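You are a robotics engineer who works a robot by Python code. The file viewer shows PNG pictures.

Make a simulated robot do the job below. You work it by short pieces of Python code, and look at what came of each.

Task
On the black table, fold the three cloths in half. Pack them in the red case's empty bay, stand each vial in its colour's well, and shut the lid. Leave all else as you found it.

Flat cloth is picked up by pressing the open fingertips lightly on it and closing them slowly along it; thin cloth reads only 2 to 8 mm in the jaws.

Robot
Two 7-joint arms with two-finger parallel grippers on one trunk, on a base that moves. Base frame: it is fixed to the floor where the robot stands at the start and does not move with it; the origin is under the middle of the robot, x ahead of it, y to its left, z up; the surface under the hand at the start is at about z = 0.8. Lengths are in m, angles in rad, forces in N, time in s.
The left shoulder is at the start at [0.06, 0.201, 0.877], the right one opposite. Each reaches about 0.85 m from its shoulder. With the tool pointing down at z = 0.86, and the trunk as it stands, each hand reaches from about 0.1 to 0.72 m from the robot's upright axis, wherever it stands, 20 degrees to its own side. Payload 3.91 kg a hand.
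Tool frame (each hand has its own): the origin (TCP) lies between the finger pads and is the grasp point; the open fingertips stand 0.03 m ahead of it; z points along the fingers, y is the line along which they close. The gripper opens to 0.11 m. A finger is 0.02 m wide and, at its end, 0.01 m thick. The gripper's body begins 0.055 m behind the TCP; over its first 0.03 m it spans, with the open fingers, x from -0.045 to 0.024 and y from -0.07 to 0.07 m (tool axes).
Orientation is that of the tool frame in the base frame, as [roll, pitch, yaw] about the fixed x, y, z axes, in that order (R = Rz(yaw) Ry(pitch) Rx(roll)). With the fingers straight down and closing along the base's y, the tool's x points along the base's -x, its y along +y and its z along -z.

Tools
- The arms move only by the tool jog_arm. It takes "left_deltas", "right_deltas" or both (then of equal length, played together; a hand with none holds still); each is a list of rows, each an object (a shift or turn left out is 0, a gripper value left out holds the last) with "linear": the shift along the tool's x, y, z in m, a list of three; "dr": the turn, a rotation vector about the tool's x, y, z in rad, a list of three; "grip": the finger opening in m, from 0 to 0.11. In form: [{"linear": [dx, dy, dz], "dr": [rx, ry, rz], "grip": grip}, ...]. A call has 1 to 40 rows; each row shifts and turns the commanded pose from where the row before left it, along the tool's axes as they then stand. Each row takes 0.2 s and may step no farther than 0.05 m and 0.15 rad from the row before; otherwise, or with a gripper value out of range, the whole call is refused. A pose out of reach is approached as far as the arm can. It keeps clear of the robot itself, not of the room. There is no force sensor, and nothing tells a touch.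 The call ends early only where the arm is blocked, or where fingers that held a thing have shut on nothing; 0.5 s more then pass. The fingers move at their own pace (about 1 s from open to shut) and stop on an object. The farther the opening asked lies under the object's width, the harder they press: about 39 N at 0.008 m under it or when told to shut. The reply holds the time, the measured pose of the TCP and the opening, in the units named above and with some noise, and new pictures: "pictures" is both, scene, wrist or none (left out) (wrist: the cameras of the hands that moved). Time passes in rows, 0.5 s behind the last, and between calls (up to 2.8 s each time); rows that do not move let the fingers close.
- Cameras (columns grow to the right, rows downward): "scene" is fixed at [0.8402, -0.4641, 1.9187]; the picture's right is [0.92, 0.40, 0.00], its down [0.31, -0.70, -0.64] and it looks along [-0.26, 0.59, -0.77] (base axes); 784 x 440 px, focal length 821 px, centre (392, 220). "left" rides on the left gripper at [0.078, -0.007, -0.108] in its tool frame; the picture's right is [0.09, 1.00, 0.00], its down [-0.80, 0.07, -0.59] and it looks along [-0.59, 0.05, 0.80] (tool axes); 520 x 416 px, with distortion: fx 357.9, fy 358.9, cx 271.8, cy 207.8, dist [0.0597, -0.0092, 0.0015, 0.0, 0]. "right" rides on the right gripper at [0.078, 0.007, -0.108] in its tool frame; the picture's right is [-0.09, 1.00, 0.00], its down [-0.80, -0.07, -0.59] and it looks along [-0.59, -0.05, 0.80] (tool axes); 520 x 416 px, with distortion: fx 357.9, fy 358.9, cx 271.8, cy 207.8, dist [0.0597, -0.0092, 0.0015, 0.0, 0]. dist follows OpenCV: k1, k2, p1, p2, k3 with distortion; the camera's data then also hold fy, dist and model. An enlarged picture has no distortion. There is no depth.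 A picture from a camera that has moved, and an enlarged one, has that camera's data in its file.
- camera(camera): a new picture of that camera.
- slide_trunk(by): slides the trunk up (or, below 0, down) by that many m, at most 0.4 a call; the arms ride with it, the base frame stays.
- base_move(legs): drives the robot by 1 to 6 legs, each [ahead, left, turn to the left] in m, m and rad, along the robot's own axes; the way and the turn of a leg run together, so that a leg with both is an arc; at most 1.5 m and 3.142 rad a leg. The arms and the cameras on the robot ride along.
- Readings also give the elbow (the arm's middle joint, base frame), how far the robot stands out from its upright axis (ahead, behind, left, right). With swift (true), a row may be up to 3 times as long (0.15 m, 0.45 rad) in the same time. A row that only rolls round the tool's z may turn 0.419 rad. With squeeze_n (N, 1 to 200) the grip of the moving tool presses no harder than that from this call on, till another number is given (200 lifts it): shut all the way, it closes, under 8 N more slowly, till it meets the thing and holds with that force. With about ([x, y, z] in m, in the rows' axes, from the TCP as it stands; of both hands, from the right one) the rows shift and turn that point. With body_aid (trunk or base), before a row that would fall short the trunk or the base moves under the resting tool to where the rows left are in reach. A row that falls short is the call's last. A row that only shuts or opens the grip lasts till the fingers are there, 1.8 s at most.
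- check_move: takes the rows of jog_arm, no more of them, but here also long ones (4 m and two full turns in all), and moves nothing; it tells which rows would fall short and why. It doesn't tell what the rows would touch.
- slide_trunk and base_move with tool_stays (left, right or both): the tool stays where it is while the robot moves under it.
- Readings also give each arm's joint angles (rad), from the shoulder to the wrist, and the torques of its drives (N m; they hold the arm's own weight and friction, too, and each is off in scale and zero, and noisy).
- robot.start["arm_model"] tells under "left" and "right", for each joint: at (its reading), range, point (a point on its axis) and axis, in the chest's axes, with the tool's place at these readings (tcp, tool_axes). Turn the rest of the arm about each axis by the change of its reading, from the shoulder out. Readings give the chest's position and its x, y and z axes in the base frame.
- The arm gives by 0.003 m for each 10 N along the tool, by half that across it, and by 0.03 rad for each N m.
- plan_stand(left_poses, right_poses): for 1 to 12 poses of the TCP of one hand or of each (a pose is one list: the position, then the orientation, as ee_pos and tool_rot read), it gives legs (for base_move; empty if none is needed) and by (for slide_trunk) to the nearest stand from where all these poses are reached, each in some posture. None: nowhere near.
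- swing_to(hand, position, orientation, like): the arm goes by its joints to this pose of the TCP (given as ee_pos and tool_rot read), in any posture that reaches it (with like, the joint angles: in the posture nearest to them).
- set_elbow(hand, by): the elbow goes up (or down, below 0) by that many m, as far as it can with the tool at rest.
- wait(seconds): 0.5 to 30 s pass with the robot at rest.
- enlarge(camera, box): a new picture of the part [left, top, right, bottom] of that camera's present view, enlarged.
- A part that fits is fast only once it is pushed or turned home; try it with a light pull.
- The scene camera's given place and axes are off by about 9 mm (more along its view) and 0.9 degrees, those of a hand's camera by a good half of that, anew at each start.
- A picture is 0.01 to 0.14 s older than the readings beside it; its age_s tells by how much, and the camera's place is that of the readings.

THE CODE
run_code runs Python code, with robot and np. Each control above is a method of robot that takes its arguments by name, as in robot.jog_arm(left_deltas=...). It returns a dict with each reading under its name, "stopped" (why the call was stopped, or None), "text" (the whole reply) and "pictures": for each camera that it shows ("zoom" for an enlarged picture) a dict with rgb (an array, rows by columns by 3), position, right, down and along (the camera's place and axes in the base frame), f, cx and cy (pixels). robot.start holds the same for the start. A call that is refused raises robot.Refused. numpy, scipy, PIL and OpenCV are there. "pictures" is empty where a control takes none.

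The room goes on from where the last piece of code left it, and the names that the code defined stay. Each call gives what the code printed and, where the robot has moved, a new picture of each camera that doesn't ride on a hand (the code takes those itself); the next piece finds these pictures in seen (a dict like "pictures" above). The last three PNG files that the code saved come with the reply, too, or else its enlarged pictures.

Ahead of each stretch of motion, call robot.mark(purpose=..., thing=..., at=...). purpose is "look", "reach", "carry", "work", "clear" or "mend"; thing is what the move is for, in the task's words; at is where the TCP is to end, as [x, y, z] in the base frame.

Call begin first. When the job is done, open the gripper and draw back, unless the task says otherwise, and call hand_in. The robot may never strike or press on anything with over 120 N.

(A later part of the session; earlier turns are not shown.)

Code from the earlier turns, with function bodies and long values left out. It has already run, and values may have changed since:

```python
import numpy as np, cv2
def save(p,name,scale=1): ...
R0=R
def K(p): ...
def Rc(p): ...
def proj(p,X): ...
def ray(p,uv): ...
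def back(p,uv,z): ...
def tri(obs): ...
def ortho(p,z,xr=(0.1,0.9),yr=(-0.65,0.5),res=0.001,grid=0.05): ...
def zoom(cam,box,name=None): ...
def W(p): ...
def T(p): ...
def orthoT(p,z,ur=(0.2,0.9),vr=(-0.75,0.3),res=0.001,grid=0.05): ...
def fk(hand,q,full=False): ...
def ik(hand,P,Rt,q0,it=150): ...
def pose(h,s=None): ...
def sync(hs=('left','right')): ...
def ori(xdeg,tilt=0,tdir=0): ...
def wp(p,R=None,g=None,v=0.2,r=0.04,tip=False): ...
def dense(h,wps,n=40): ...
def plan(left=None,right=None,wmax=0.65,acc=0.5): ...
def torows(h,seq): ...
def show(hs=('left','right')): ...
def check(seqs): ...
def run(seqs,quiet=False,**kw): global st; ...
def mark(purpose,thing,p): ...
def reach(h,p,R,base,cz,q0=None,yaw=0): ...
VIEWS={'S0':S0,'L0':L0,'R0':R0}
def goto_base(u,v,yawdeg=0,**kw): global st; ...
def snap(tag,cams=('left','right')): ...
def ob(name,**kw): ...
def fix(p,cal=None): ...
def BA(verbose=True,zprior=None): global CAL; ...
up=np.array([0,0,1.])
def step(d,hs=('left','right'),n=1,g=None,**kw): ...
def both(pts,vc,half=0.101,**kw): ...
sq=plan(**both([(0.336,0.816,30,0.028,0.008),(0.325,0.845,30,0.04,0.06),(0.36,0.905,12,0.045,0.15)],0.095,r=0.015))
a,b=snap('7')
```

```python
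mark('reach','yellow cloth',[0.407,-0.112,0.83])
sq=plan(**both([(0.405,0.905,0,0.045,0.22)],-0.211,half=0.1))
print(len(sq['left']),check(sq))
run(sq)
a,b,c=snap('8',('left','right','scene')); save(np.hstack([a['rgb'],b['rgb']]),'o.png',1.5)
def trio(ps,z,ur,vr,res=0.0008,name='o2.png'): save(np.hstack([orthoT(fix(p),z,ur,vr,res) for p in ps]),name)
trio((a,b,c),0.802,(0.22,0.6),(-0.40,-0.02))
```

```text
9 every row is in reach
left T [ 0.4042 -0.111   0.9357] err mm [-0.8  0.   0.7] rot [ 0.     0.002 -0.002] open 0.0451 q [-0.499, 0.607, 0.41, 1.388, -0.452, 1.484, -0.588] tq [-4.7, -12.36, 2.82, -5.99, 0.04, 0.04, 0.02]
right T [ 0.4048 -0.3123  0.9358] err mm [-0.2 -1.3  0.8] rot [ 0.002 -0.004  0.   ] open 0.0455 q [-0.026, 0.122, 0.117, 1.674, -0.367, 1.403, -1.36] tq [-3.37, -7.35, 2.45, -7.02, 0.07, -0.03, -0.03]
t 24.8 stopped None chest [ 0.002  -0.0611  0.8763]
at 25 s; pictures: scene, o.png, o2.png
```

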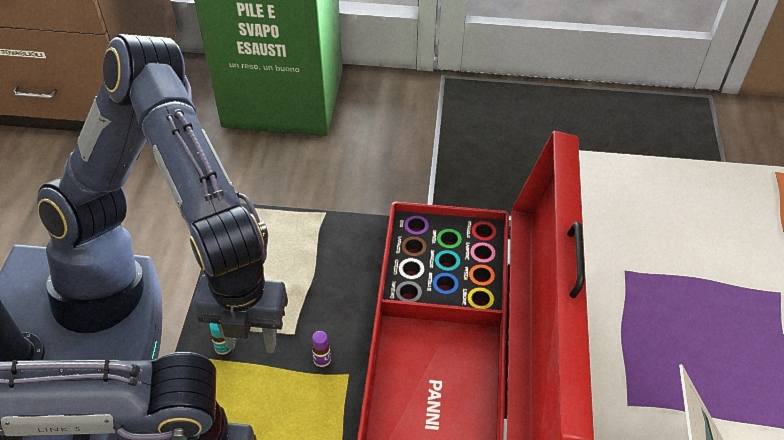

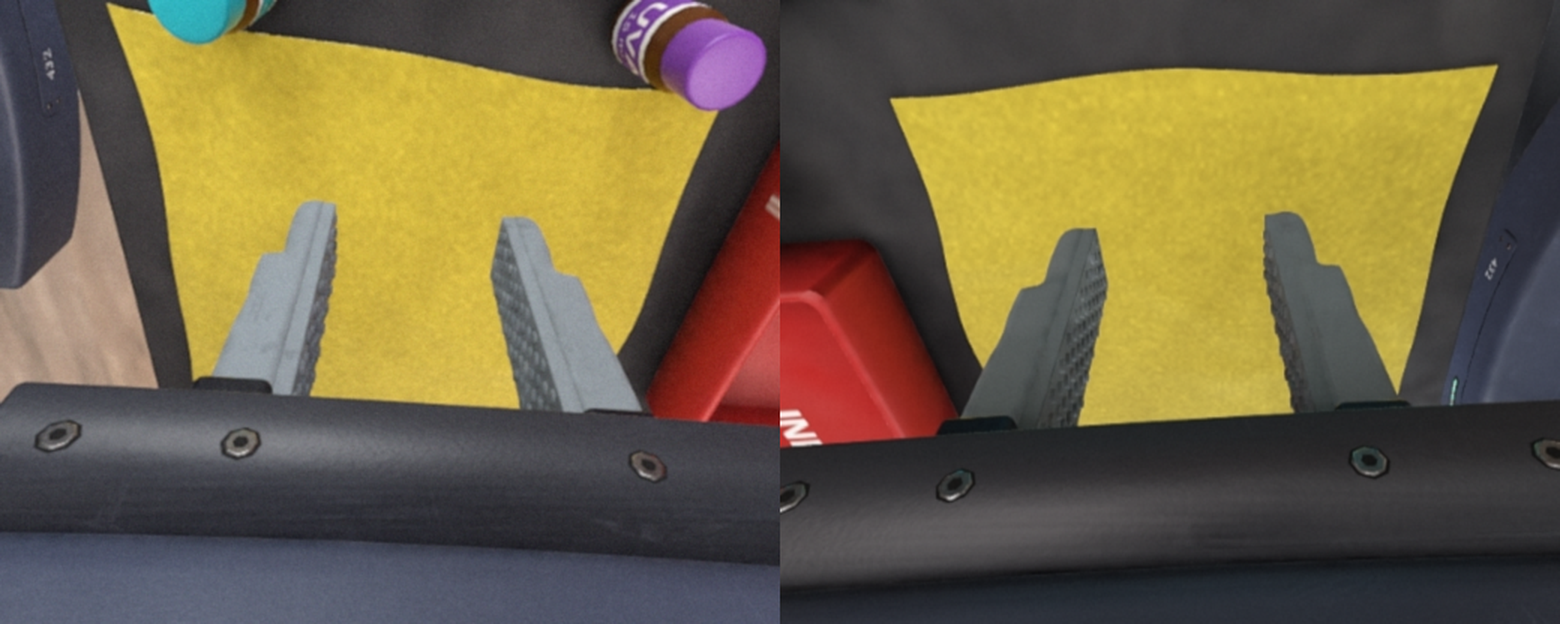

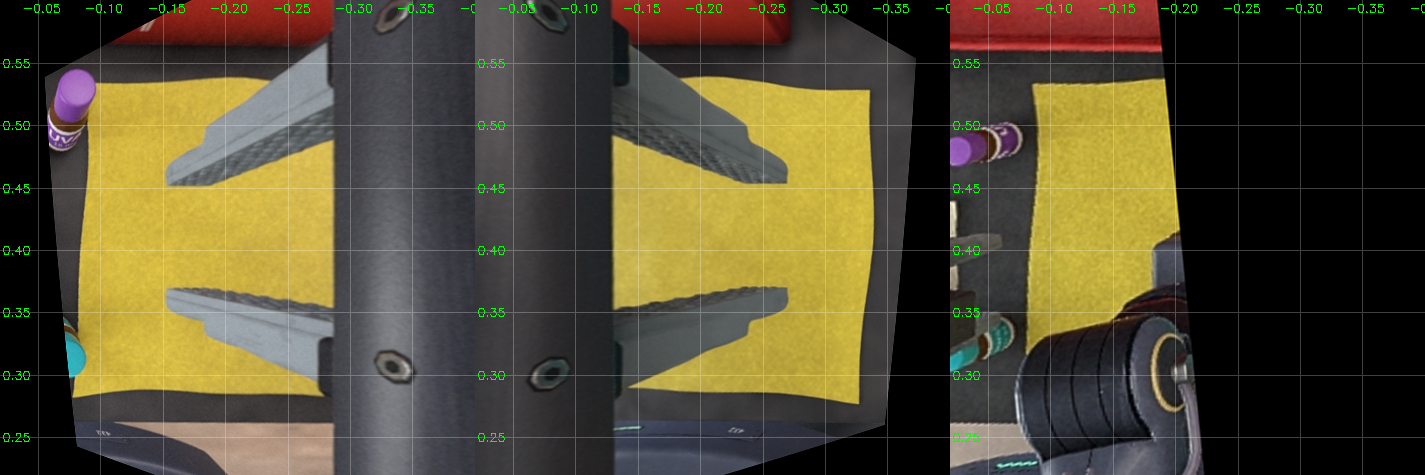

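```python
def pinch(pl,pr,thing,z=0.8295,n=9):
    pl=np.r_[pl,z]; pr=np.r_[pr,z]; ang=np.degrees(np.arctan2(pl[1]-pr[1],pl[0]-pr[0]))
    mark('reach',thing,pl)
    run(plan(left=[wp(pl+0.014*up,ori(ang),v=0.15,r=0.005),wp(pl,v=0.025)],right=[wp(pr+0.014*up,ori(ang-180),v=0.15,r=0.005),wp(pr,v=0.025)]))
    mark('work',thing,pl)
    step([0,0,0],n=n,g=0.0,squeeze_n=25)
def pics(tag,box=(150,170,400,440)):
    a,b=snap(tag); save(np.hstack([a['rgb'],b['rgb']]),'o.png',1.5)
    if box: VIEWS['Z'+tag]=zoom('scene',box,'z.png')
pinch([0.4105,-0.112],[0.4045,-0.312],'yellow cloth')
pics('9',None)
```

```text
left T [ 0.4092 -0.1118  0.8314] err mm [-1.3  0.2  1.9] rot [ 0.005 -0.001  0.002] open 0.0451 q [-0.452, 0.71, 0.361, 1.58, -0.527, 1.201, -0.562] tq [-4.37, -11.67, 2.56, -4.59, -0.06, -0.15, -0.03]
right T [ 0.4039 -0.3127  0.8313] err mm [-0.6 -0.7  1.8] rot [ 0.     0.    -0.004] open 0.0429 q [0.03, 0.227, 0.065, 1.888, -0.419, 1.075, -1.299] tq [-3.52, -6.59, 2.73, -4.99, 0.04, -0.17, -0.09]
t 26.9 stopped None chest [ 0.0016 -0.061   0.8764]
left T [ 0.4089 -0.1119  0.8314] err mm [-1.6  0.1  1.9] rot [0.    0.002 0.002] open 0.0021 q [-0.449, 0.709, 0.363, 1.58, -0.522, 1.199, -0.565] tq [-3.78, -12.12, 1.83, -4.62, -0.44, -0.15, -0.02]
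right T [ 0.4038 -0.3127  0.8316] err mm [-0.7 -0.7  2.1] rot [0.003 0.002 0.   ] open 0.0027 q [0.033, 0.229, 0.066, 1.885, -0.412, 1.079, -1.307] tq [-2.5, -6.62, 1.48, -5.72, -0.32, -0.53, -0.04]
t 31.2 stopped None chest [ 0.0013 -0.0609  0.8764]
at 31 s; pictures: scene, o.png
```

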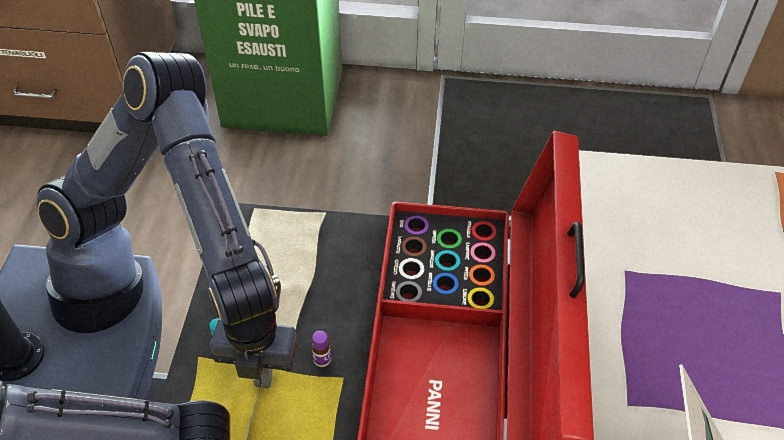

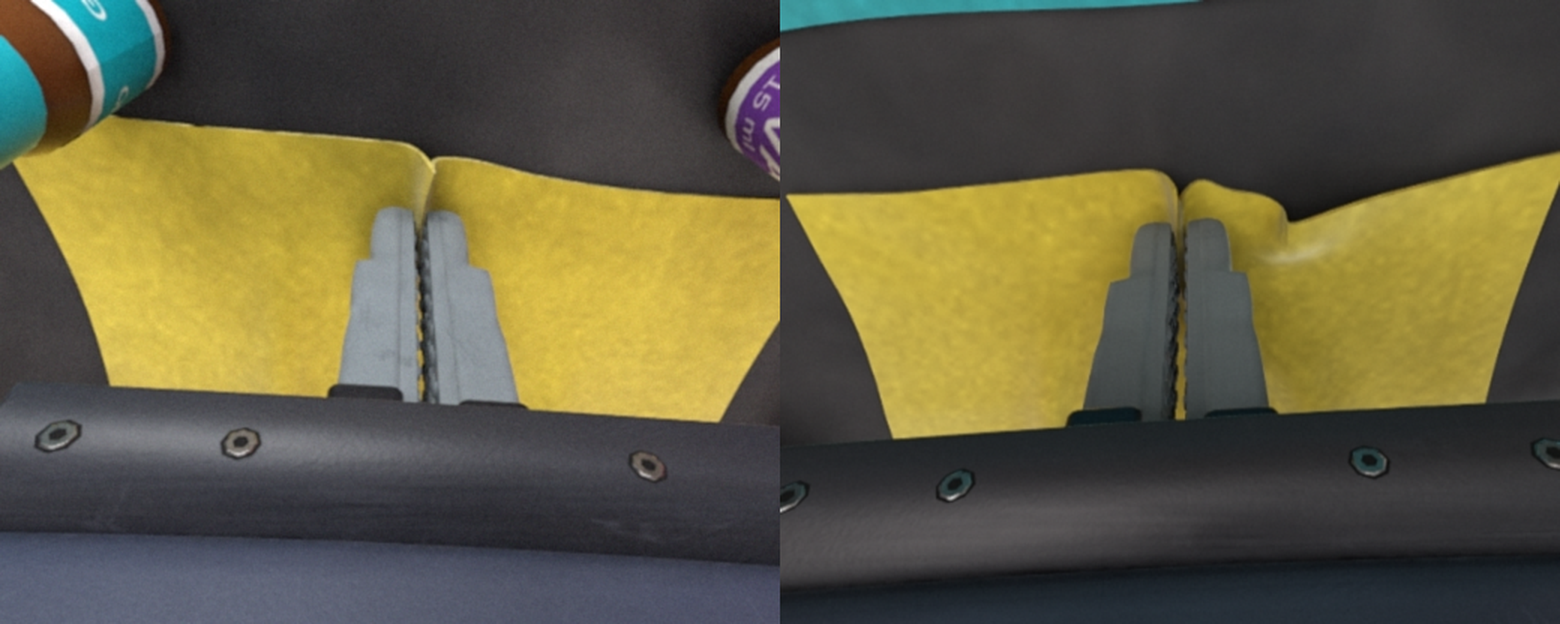

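```python
vc=-0.225
sq=plan(**both([(0.412,0.88,0,None,0.1,vc+0.002),(0.465,0.922,0,None,0.1),(0.432,0.900,5,None,0.07),(0.338,0.811,30,None,0.09)],vc,r=0.02))
print(len(sq['left']),check(sq))
mark('work','yellow cloth',[0.323,vc+0.101,0.837])
run(sq); pics('10',None)
```

```text
18 every row is in reach
left T [ 0.3211 -0.1238  0.8372] err mm [-1.9  0.2  0.2] rot [ 0.     0.    -0.003] open 0.0021 q [-0.862, 0.503, 0.264, 2.058, -0.997, 0.941, 0.187] tq [-1.93, -9.73, 1.37, -4.76, -0.29, 0.56, -0.04]
right T [ 0.3222 -0.3265  0.8371] err mm [-0.8 -0.5  0.1] rot [ 0.003 -0.002  0.001] open 0.0027 q [0.094, -0.307, 0.012, 2.454, -0.557, 0.487, -1.321] tq [-0.35, -1.06, 1.52, -7.15, -0.16, -0.4, -0.15]
t 35.3 stopped None chest [ 0.0012 -0.0611  0.8763]
at 35 s; pictures: scene, o.png
```

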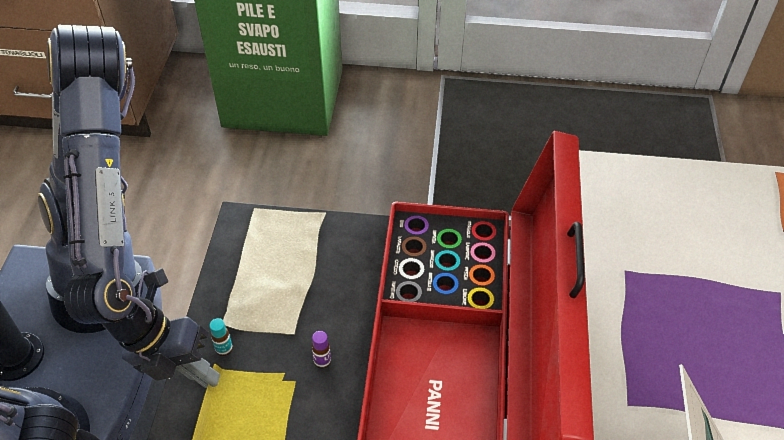

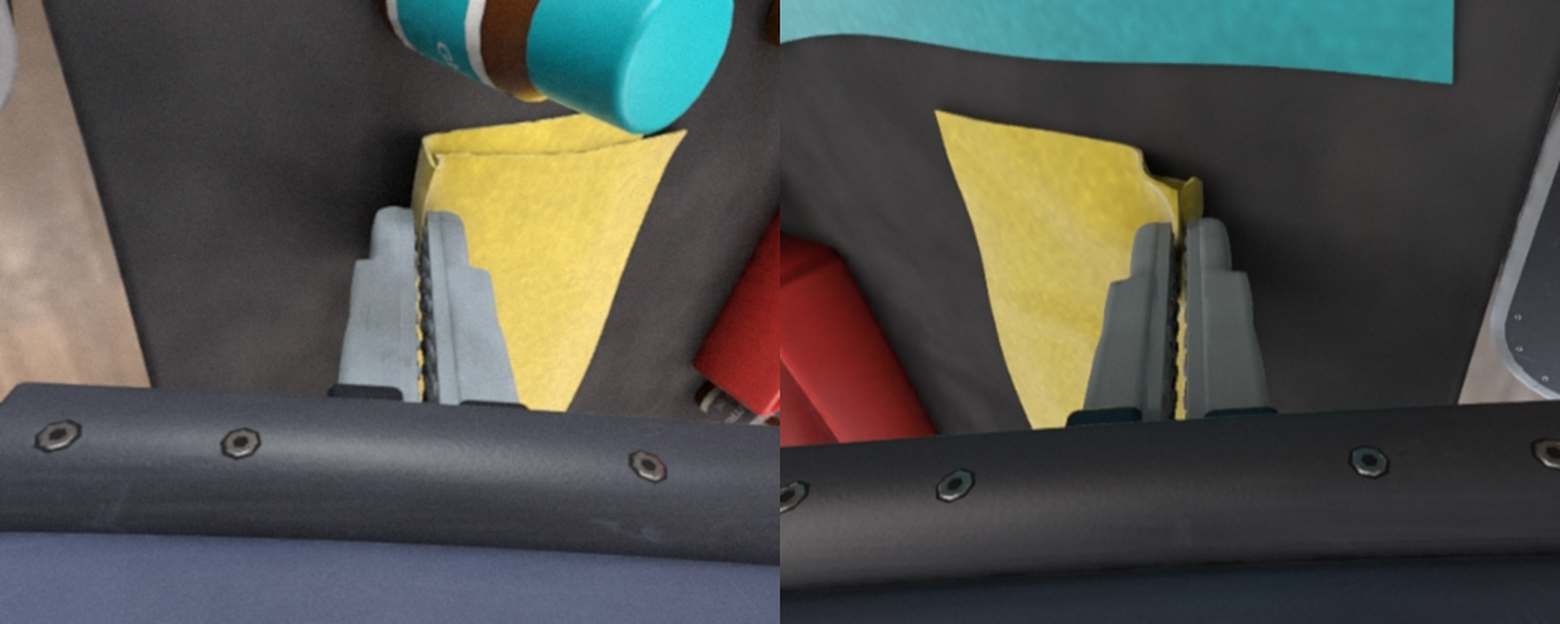

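```python
z=zoom('scene',(180,340,330,440),'z.png')
z=zoom('left',(250,50,480,200),'z2.png')
z=zoom('right',(90,50,320,200),'z3.png')
```

```text
at 35 s; pictures: z.png, z2.png, z3.png
```

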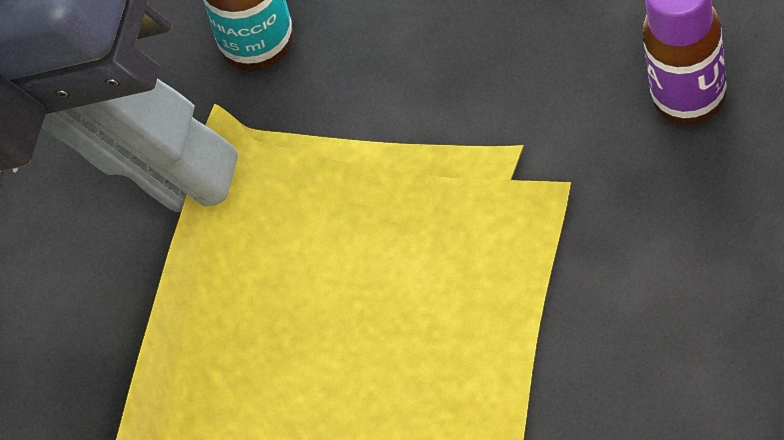

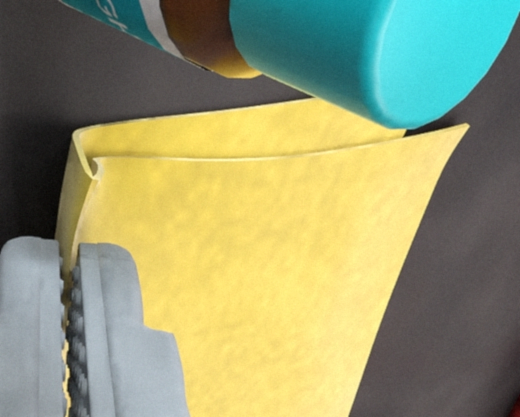

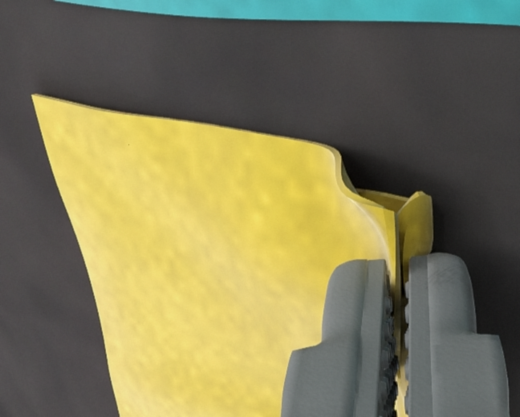

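```python
z=fix(zoom('scene',(180,340,330,440)))
print(T(back(z,(571,182),0.804)),T(back(z,(523,145),0.802)),T(back(z,(524,438),0.804)))
a,b=VIEWS['L10'],VIEWS['R10']
print('R corner',T(back(fix(b),((935-780)/1.5,110/1.5),0.804)),'L top corner',T(back(fix(a),(686/1.5,130/1.5),0.804)))
a,b=VIEWS['L6'],VIEWS['R6']
print('cream L top, low',T(back(fix(a),(678/1.5,117/1.5),0.804)),T(back(fix(a),(689/1.5,88/1.5),0.802)))
trio((VIEWS['L9'],VIEWS['R9'],VIEWS['L10'],VIEWS['R10']),0.802,(0.25,0.55),(-0.38,-0.06))
```

```text
[ 0.4564 -0.1074  0.804 ] [ 0.4372 -0.0939  0.802 ] [ 0.4573 -0.2006  0.804 ]
R corner [ 0.4378 -0.3549  0.804 ] L top corner [ 0.4565 -0.1077  0.804 ]
cream L top, low [0.4488 0.2175 0.804 ] [0.4516 0.2266 0.802 ]
at 35 s; pictures: o2.png
```

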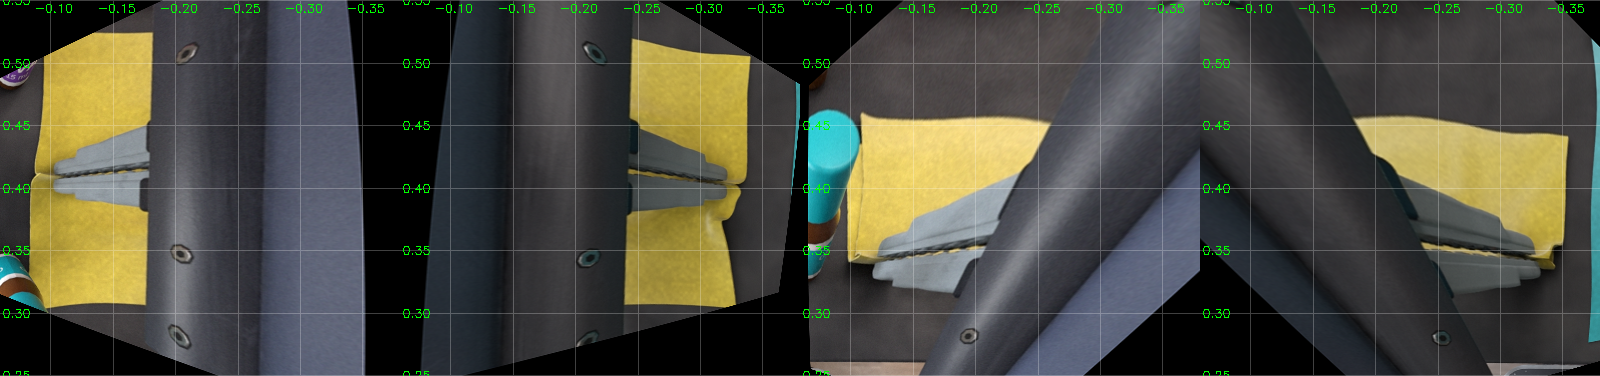

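```python
mark('clear','yellow cloth',[0.38,vc+0.101,0.94])
sq=plan(**both([(0.336,0.816,30,0.028,0.008),(0.325,0.845,30,0.04,0.06),(0.39,0.91,5,0.045,0.15)],vc,r=0.015))
run(sq); pics('11',None)
for z in (0.1,0.2,0.3):
    print(z,'base left edge',T(back(fix(VIEWS['L7']),(140/1.5,303/1.5),z)),T(back(fix(VIEWS['R7']),((1520-780)/1.5,120/1.5),z)),'L6',[T(back(fix(VIEWS['L6']),np.array(uv)/1.5,z))[:2] for uv in [(15,60),(100,310),(50,378)]])
save(VIEWS['L6'],'L.png',2)
```

```text
left T [ 0.3856 -0.1239  0.9403] err mm [-1.8  0.1  0.4] rot [ 0.002 -0.    -0.005] open 0.0448 q [-0.597, 0.559, 0.36, 1.459, -0.475, 1.415, -0.525] tq [-4.01, -11.48, 2.75, -5.91, -0.04, 0.0, 0.0]
right T [ 0.3867 -0.3264  0.9405] err mm [-0.7 -0.4  0.6] rot [ 0.002 -0.005  0.001] open 0.0445 q [0.026, 0.007, 0.134, 1.768, -0.368, 1.321, -1.4] tq [-2.7, -6.14, 2.71, -6.72, -0.01, -0.21, -0.03]
t 38.3 stopped None chest [ 0.0018 -0.0612  0.8762]
0.1 base left edge [ 0.0489 -0.3911  0.1   ] [0.0308 0.2166 0.1   ] L6 [array([0.2251, 0.0775]), array([ 0.2271, -0.2878]), array([ 0.1328, -0.3971])]
0.2 base left edge [ 0.0778 -0.3205  0.2   ] [0.0619 0.1847 0.2   ] L6 [array([0.2294, 0.1009]), array([ 0.2311, -0.2202]), array([ 0.1483, -0.3162])]
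0.3 base left edge [ 0.1068 -0.25    0.3   ] [0.0931 0.1528 0.3   ] L6 [array([0.2336, 0.1243]), array([ 0.2351, -0.1525]), array([ 0.1637, -0.2353])]
at 38 s; pictures: scene, o.png, L.png
```

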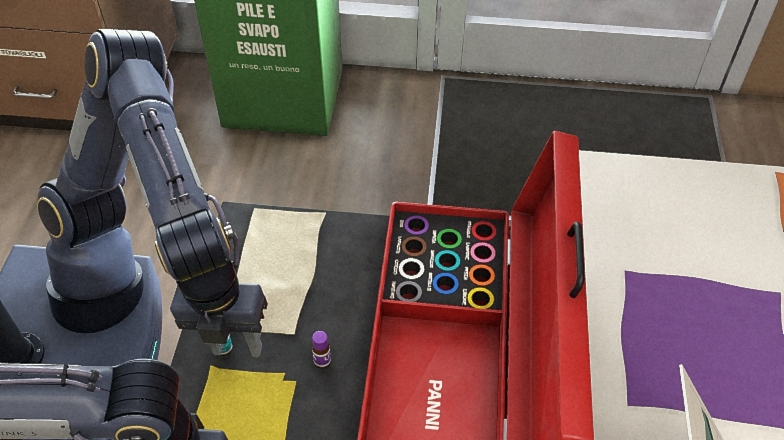

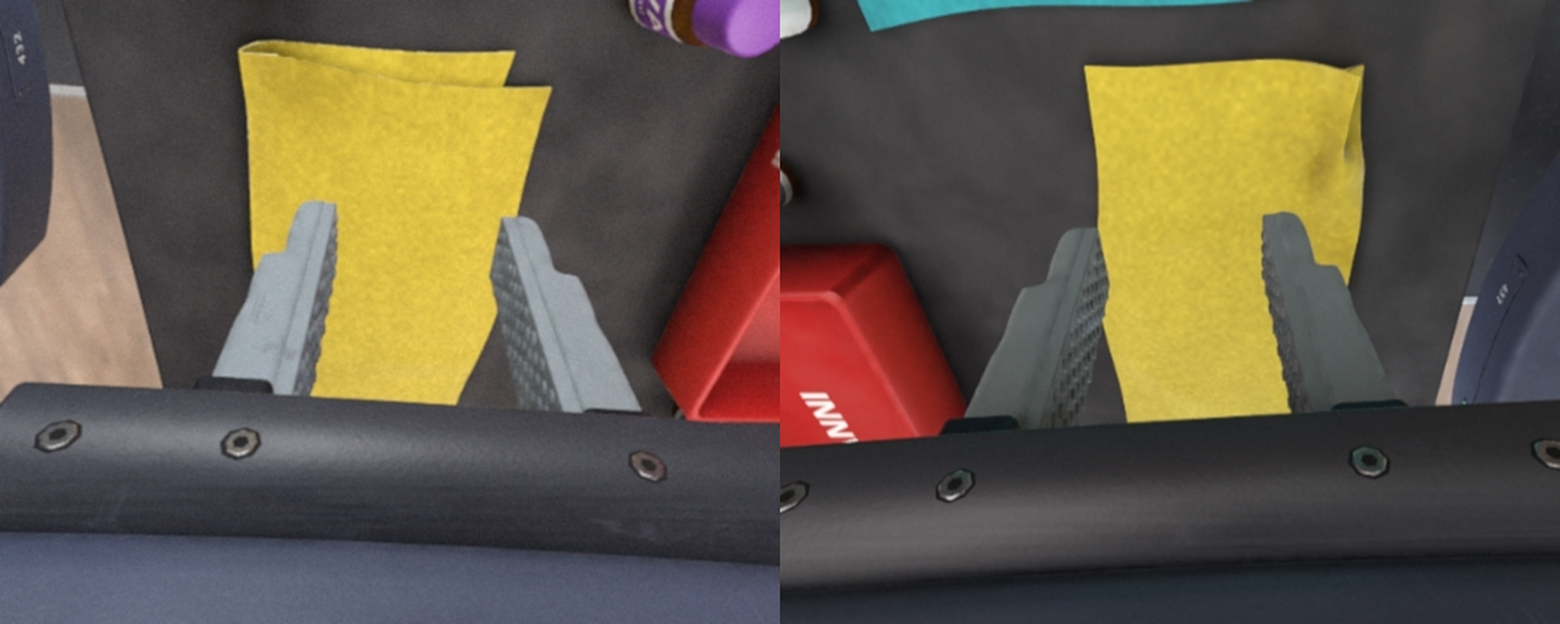

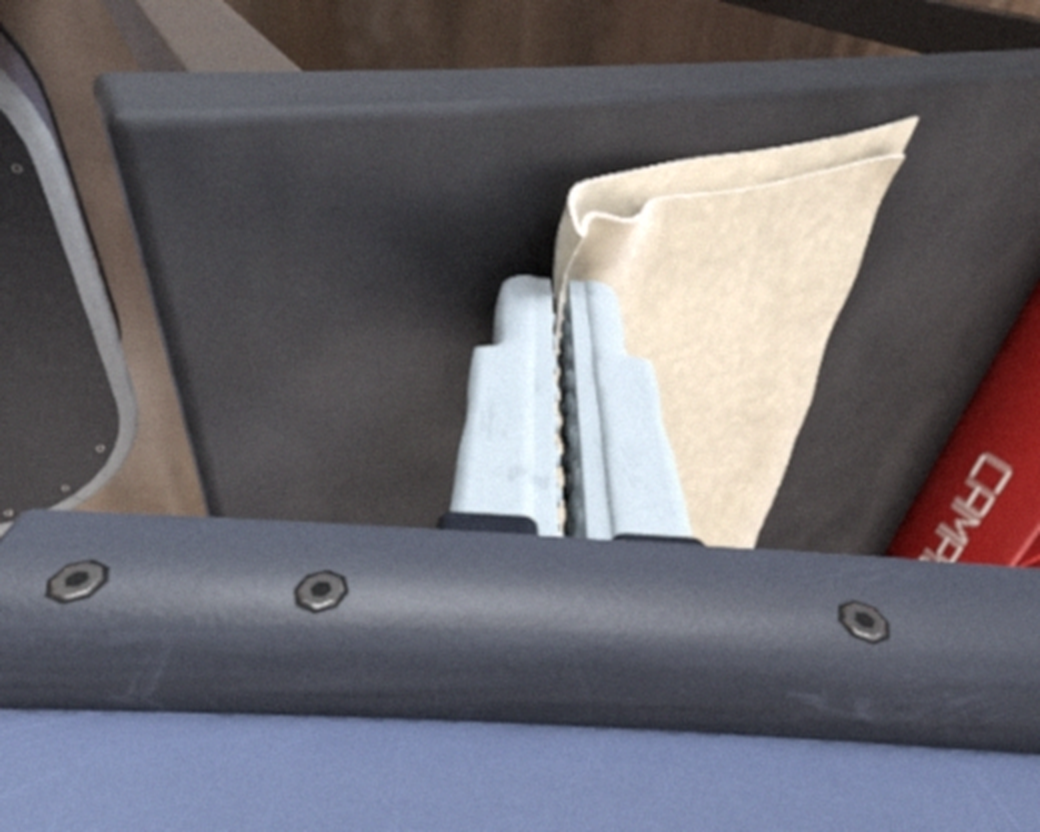

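```python
save(R0['rgb'][170:300,0:100],'o.png',6)
for uv in [(0,228),(22,221),(40,238),(0,255),(0,280),(20,250)]:
    print(uv,[T(back(fix(R0),uv,z)) for z in (0.9,0.8,0.4,0.0)])
```

```text
(0, 228) [array([ 0.4415, -0.5714,  0.9   ]), array([ 0.4803, -0.6908,  0.8   ]), array([ 0.6356, -1.1683,  0.4   ]), array([ 0.7909, -1.6458,  0.    ])]
(22, 221) [array([ 0.4429, -0.5422,  0.9   ]), array([ 0.4822, -0.6525,  0.8   ]), array([ 0.6393, -1.0936,  0.4   ]), array([ 0.7964, -1.5346,  0.    ])]
(40, 238) [array([ 0.4698, -0.5426,  0.9   ]), array([ 0.5174, -0.6529,  0.8   ]), array([ 0.708 , -1.0944,  0.4   ]), array([ 0.8986, -1.5358,  0.    ])]
(0, 255) [array([ 0.4727, -0.6035,  0.9   ]), array([ 0.5213, -0.7329,  0.8   ]), array([ 0.7156, -1.2504,  0.4   ]), array([ 0.9098, -1.7679,  0.    ])]
(0, 280) [array([ 0.5051, -0.6365,  0.9   ]), array([ 0.5637, -0.7761,  0.8   ]), array([ 0.7984, -1.3348,  0.4   ]), array([ 1.033 , -1.8935,  0.    ])]
(20, 250) [array([ 0.4755, -0.5767,  0.9   ]), array([ 0.5249, -0.6978,  0.8   ]), array([ 0.7226, -1.1819,  0.4   ]), array([ 0.9203, -1.666 ,  0.    ])]
at 38 s; pictures: o.png
```

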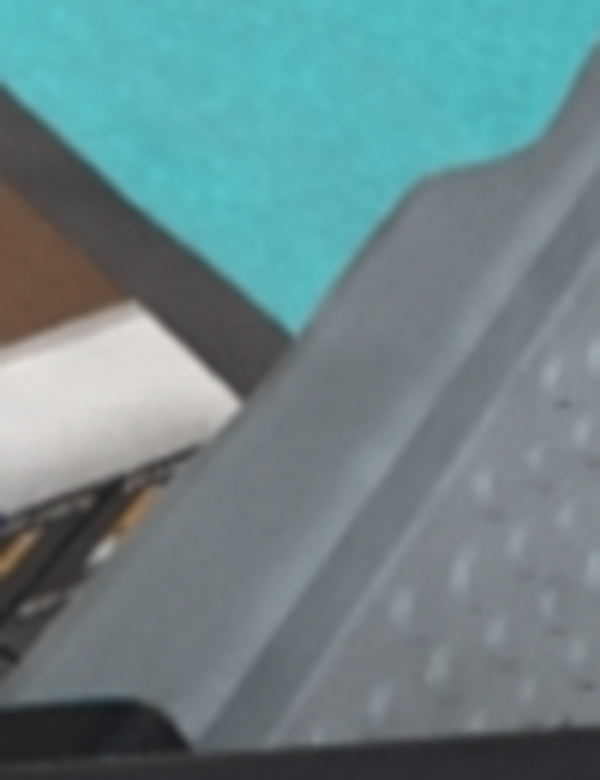

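```python
mark('reach','teal cloth',[0.405,-0.402,0.83])
goto_base(0.0,-0.338); show()
a,b=snap('12'); save(np.hstack([a['rgb'],b['rgb']]),'o.png',1.5)
trio((a,b),0.802,(0.22,0.6),(-0.69,-0.31))
```

```text
leg [0.0014746406448277658, -0.2775147965529572, 0.005432619099007663] base T [ 0.0012 -0.3358  0.    ] 0.08980431051627362 None [0.44, 0.29, 0.3, 0.38]
left T [ 0.388  -0.3972  0.9402] err mm [0. 0. 0.] rot [0. 0. 0.] open 0.0448 q [-0.595, 0.557, 0.36, 1.463, -0.475, 1.414, -0.525] tq [-5.05, -10.8, 2.82, -6.16, -0.1, 0.02, 0.04]
right T [ 0.39   -0.6001  0.9405] err mm [0. 0. 0.] rot [0. 0. 0.] open 0.0445 q [0.024, 0.007, 0.134, 1.772, -0.37, 1.319, -1.398] tq [-1.87, -6.12, 2.11, -7.32, 0.03, -0.22, -0.1]
t 40.3 stopped None chest [ 0.0036 -0.338   0.8762]
at 40 s; pictures: scene, o.png, o2.png
```

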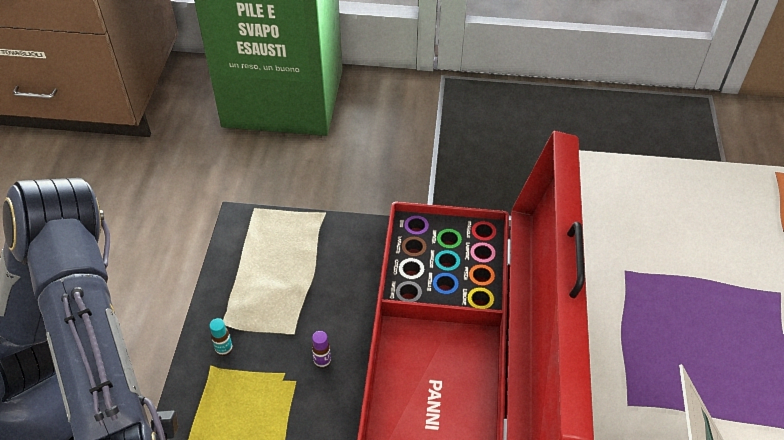

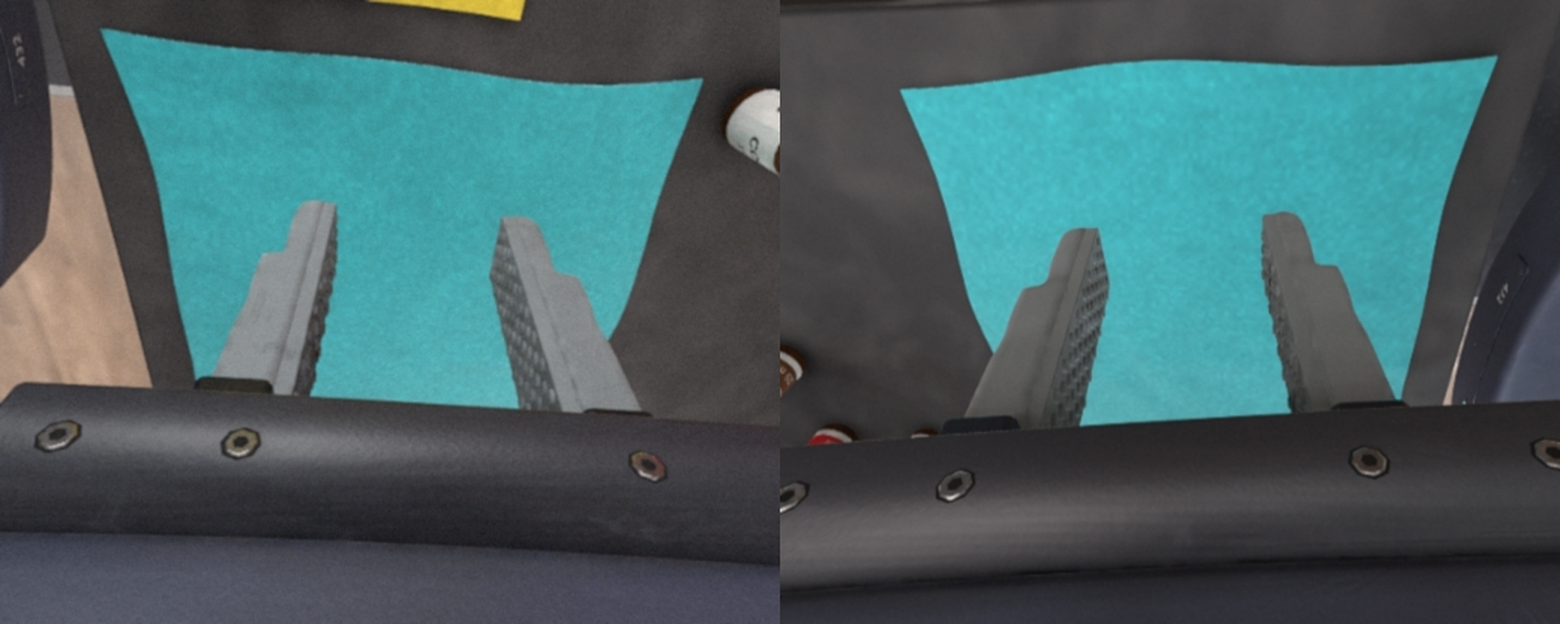

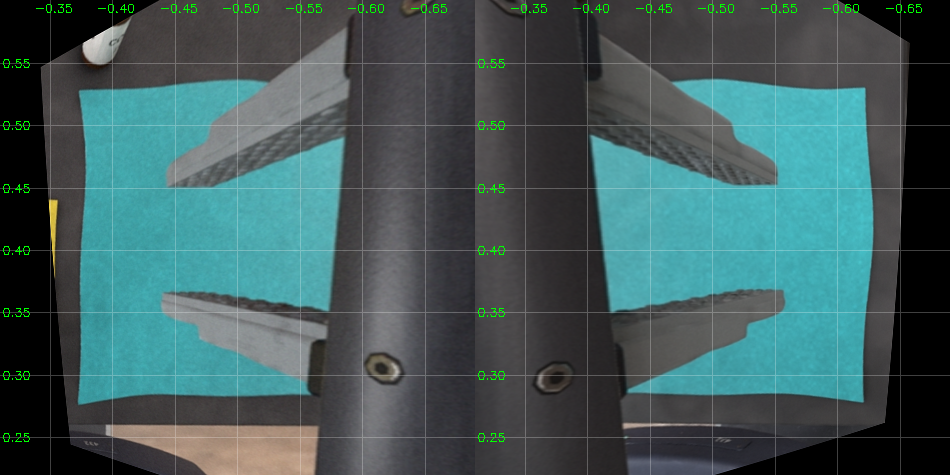

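```python
pinch([0.406,-0.401],[0.4055,-0.601],'teal cloth',z=0.8285)
pics('13',None)
trio((VIEWS['L13'],VIEWS['R13']),0.802,(0.25,0.55),(-0.67,-0.33))
```

```text
left T [ 0.4057 -0.4019  0.8314] err mm [-0.3 -0.9  2.9] rot [-0.002 -0.007  0.002] open 0.0447 q [-0.517, 0.723, 0.316, 1.566, -0.496, 1.185, -0.532] tq [-3.38, -10.09, 1.85, -3.5, 0.0, 0.17, -0.07]
right T [ 0.4054 -0.6014  0.8313] err mm [-0.1 -0.4  2.8] rot [ 0.002 -0.002  0.003] open 0.0445 q [0.082, 0.215, 0.077, 1.888, -0.419, 1.073, -1.365] tq [-1.94, -5.94, 1.27, -4.78, -0.2, 0.06, -0.13]
t 42.0 stopped None chest [ 0.0033 -0.3383  0.8767]
left T [ 0.4065 -0.4025  0.8314] err mm [ 0.5 -1.5  2.9] rot [ 0.002 -0.007  0.001] open 0.0027 q [-0.518, 0.724, 0.316, 1.56, -0.497, 1.19, -0.534] tq [-3.95, -10.85, 2.31, -3.26, 0.09, 0.18, 0.01]
right T [ 0.4049 -0.6016  0.8314] err mm [-0.6 -0.6  2.9] rot [0.    0.    0.001] open 0.0026 q [0.08, 0.213, 0.077, 1.888, -0.419, 1.077, -1.361] tq [-2.28, -5.84, 1.69, -4.72, -0.27, -0.49, -0.04]
t 44.6 stopped None chest [ 0.0032 -0.3382  0.8762]
at 45 s; pictures: scene, o.png, o2.png
```

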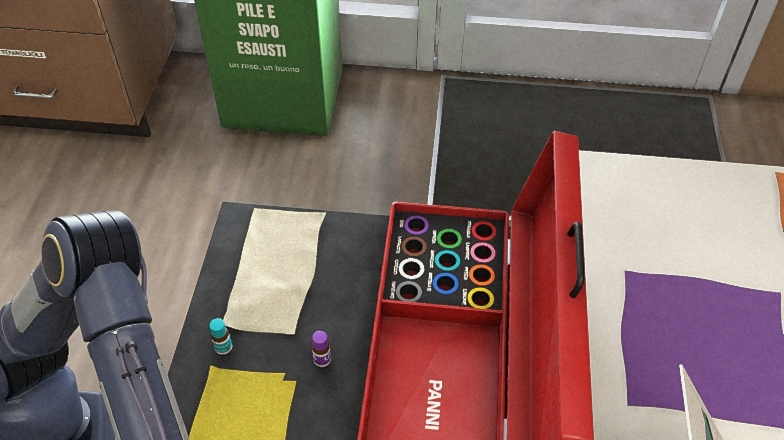

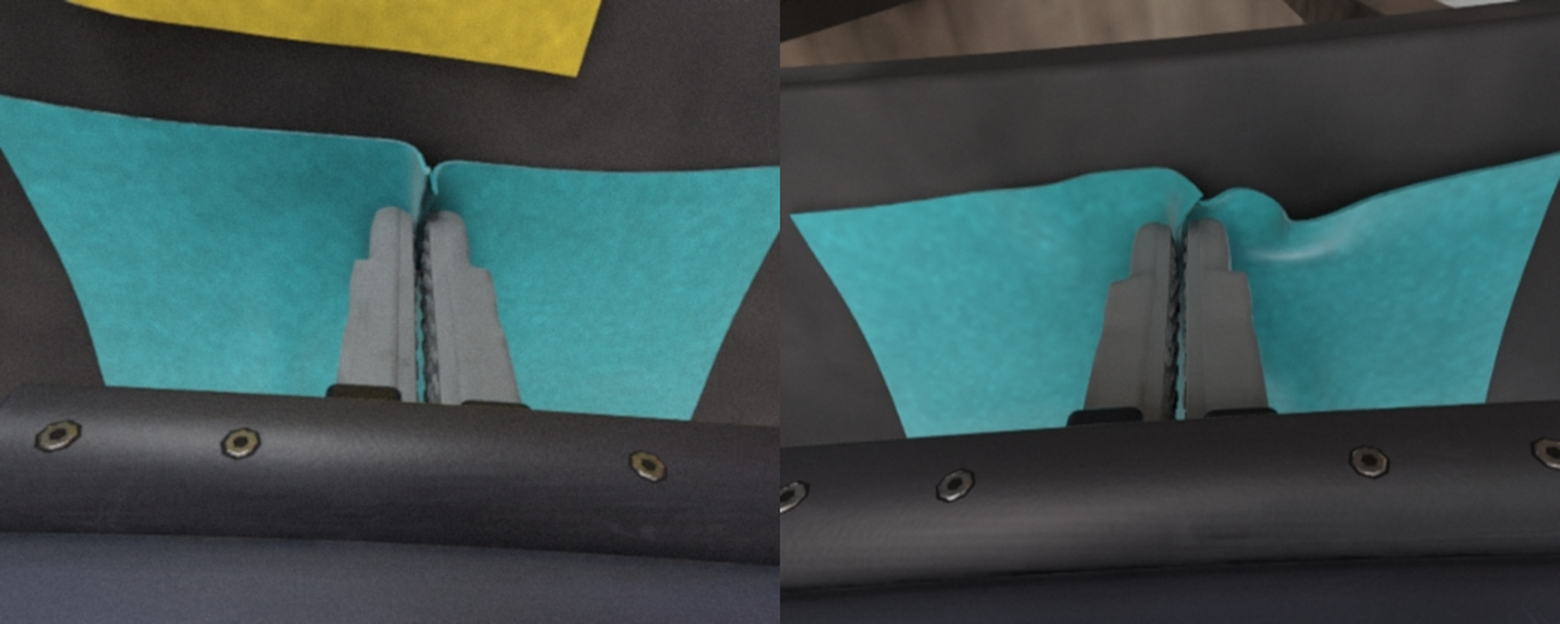

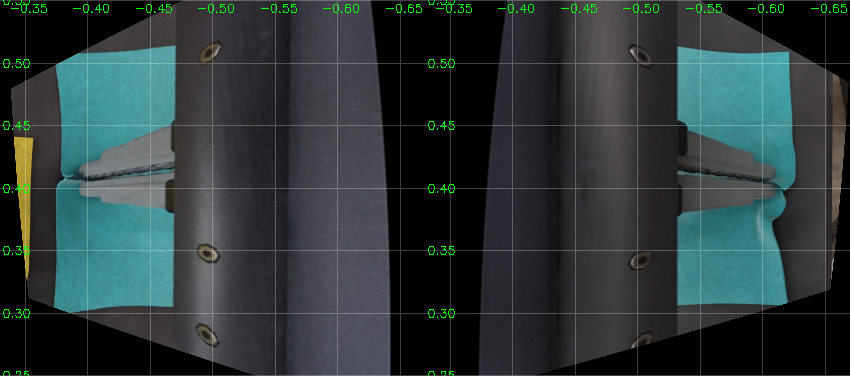

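```python
vc=-0.501
sq=plan(**both([(0.410,0.88,0,None,0.1),(0.465,0.922,0,None,0.1),(0.432,0.900,5,None,0.07),(0.338,0.811,30,None,0.09)],vc,r=0.02))
print(len(sq['left']),check(sq))
mark('work','teal cloth',[0.323,vc+0.101,0.837])
run(sq); pics('14',None)
```

```text
18 every row is in reach
left T [ 0.3233 -0.4011  0.8369] err mm [ 0.3 -1.1 -0.1] rot [-0.005 -0.002 -0.003] open 0.0029 q [-0.901, 0.501, 0.218, 2.056, -0.981, 0.918, 0.173] tq [-1.9, -9.39, 1.29, -4.62, -0.29, 0.71, -0.06]
right T [ 0.3229 -0.6018  0.837 ] err mm [-0.1  0.2  0. ] rot [0.005 0.    0.003] open 0.0027 q [0.115, -0.318, 0.03, 2.461, -0.539, 0.489, -1.335] tq [-0.48, -1.8, 1.19, -6.73, -0.15, -0.36, -0.14]
t 48.7 stopped None chest [ 0.0031 -0.3385  0.8762]
at 49 s; pictures: scene, o.png
```

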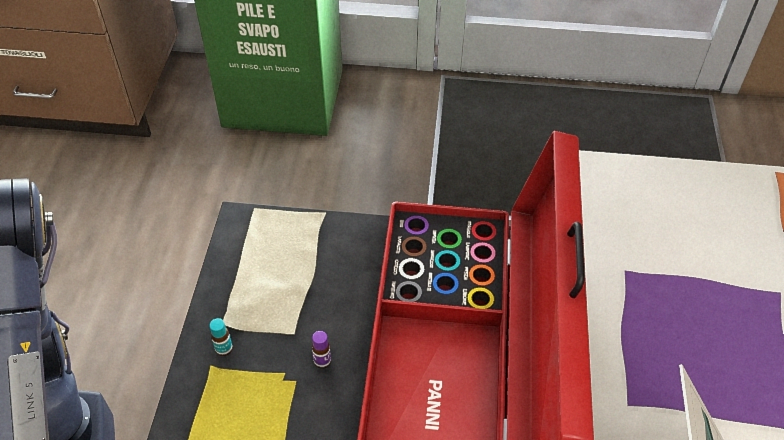

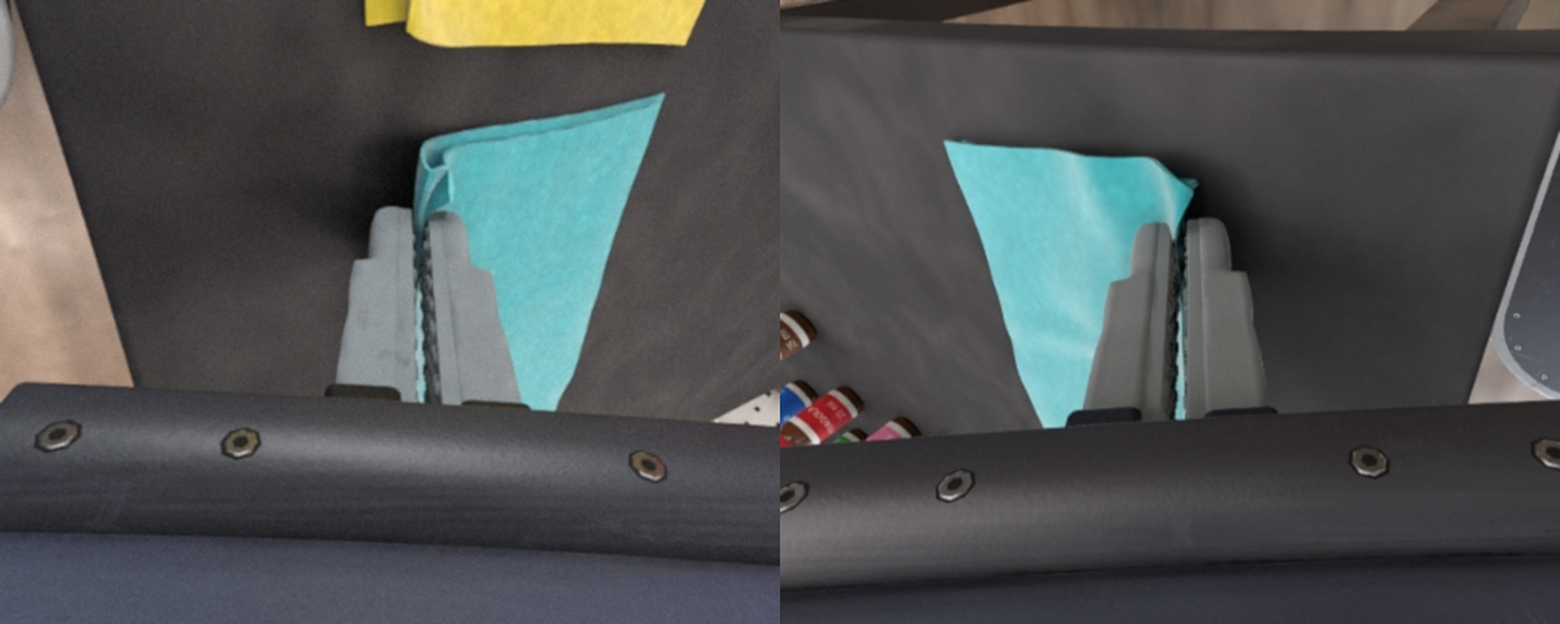

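```python
mark('clear','teal cloth',[0.325,vc+0.101,0.885])
sq=plan(**both([(0.336,0.816,30,0.028,0.008),(0.325,0.842,28,0.032,0.06),(0.328,0.858,5,0.032,0.1)],vc,r=0.012))
print(len(sq['left']),check(sq))
run(sq); pics('15',None)
trio((VIEWS['L15'],VIEWS['R15']),0.804,(0.26,0.50),(-0.66,-0.34),res=0.0005)
```

```text
12 every row is in reach
left T [ 0.325  -0.4009  0.888 ] err mm [-0.4 -0.9  0.1] rot [-0.004 -0.001 -0.005] open 0.0326 q [-0.663, 0.496, 0.347, 1.744, -0.456, 1.215, -0.382] tq [-3.54, -10.41, 2.34, -5.67, -0.03, -0.06, -0.01]
right T [ 0.3247 -0.6031  0.8876] err mm [-0.7 -1.1 -0.3] rot [ 0.002 -0.003  0.003] open 0.0327 q [0.038, -0.15, 0.084, 2.079, -0.372, 1.159, -1.4] tq [-1.48, -3.85, 2.31, -6.93, 0.04, -0.12, -0.03]
t 52.1 stopped None chest [ 0.0034 -0.3385  0.8762]
at 52 s; pictures: scene, o.png, o2.png
```

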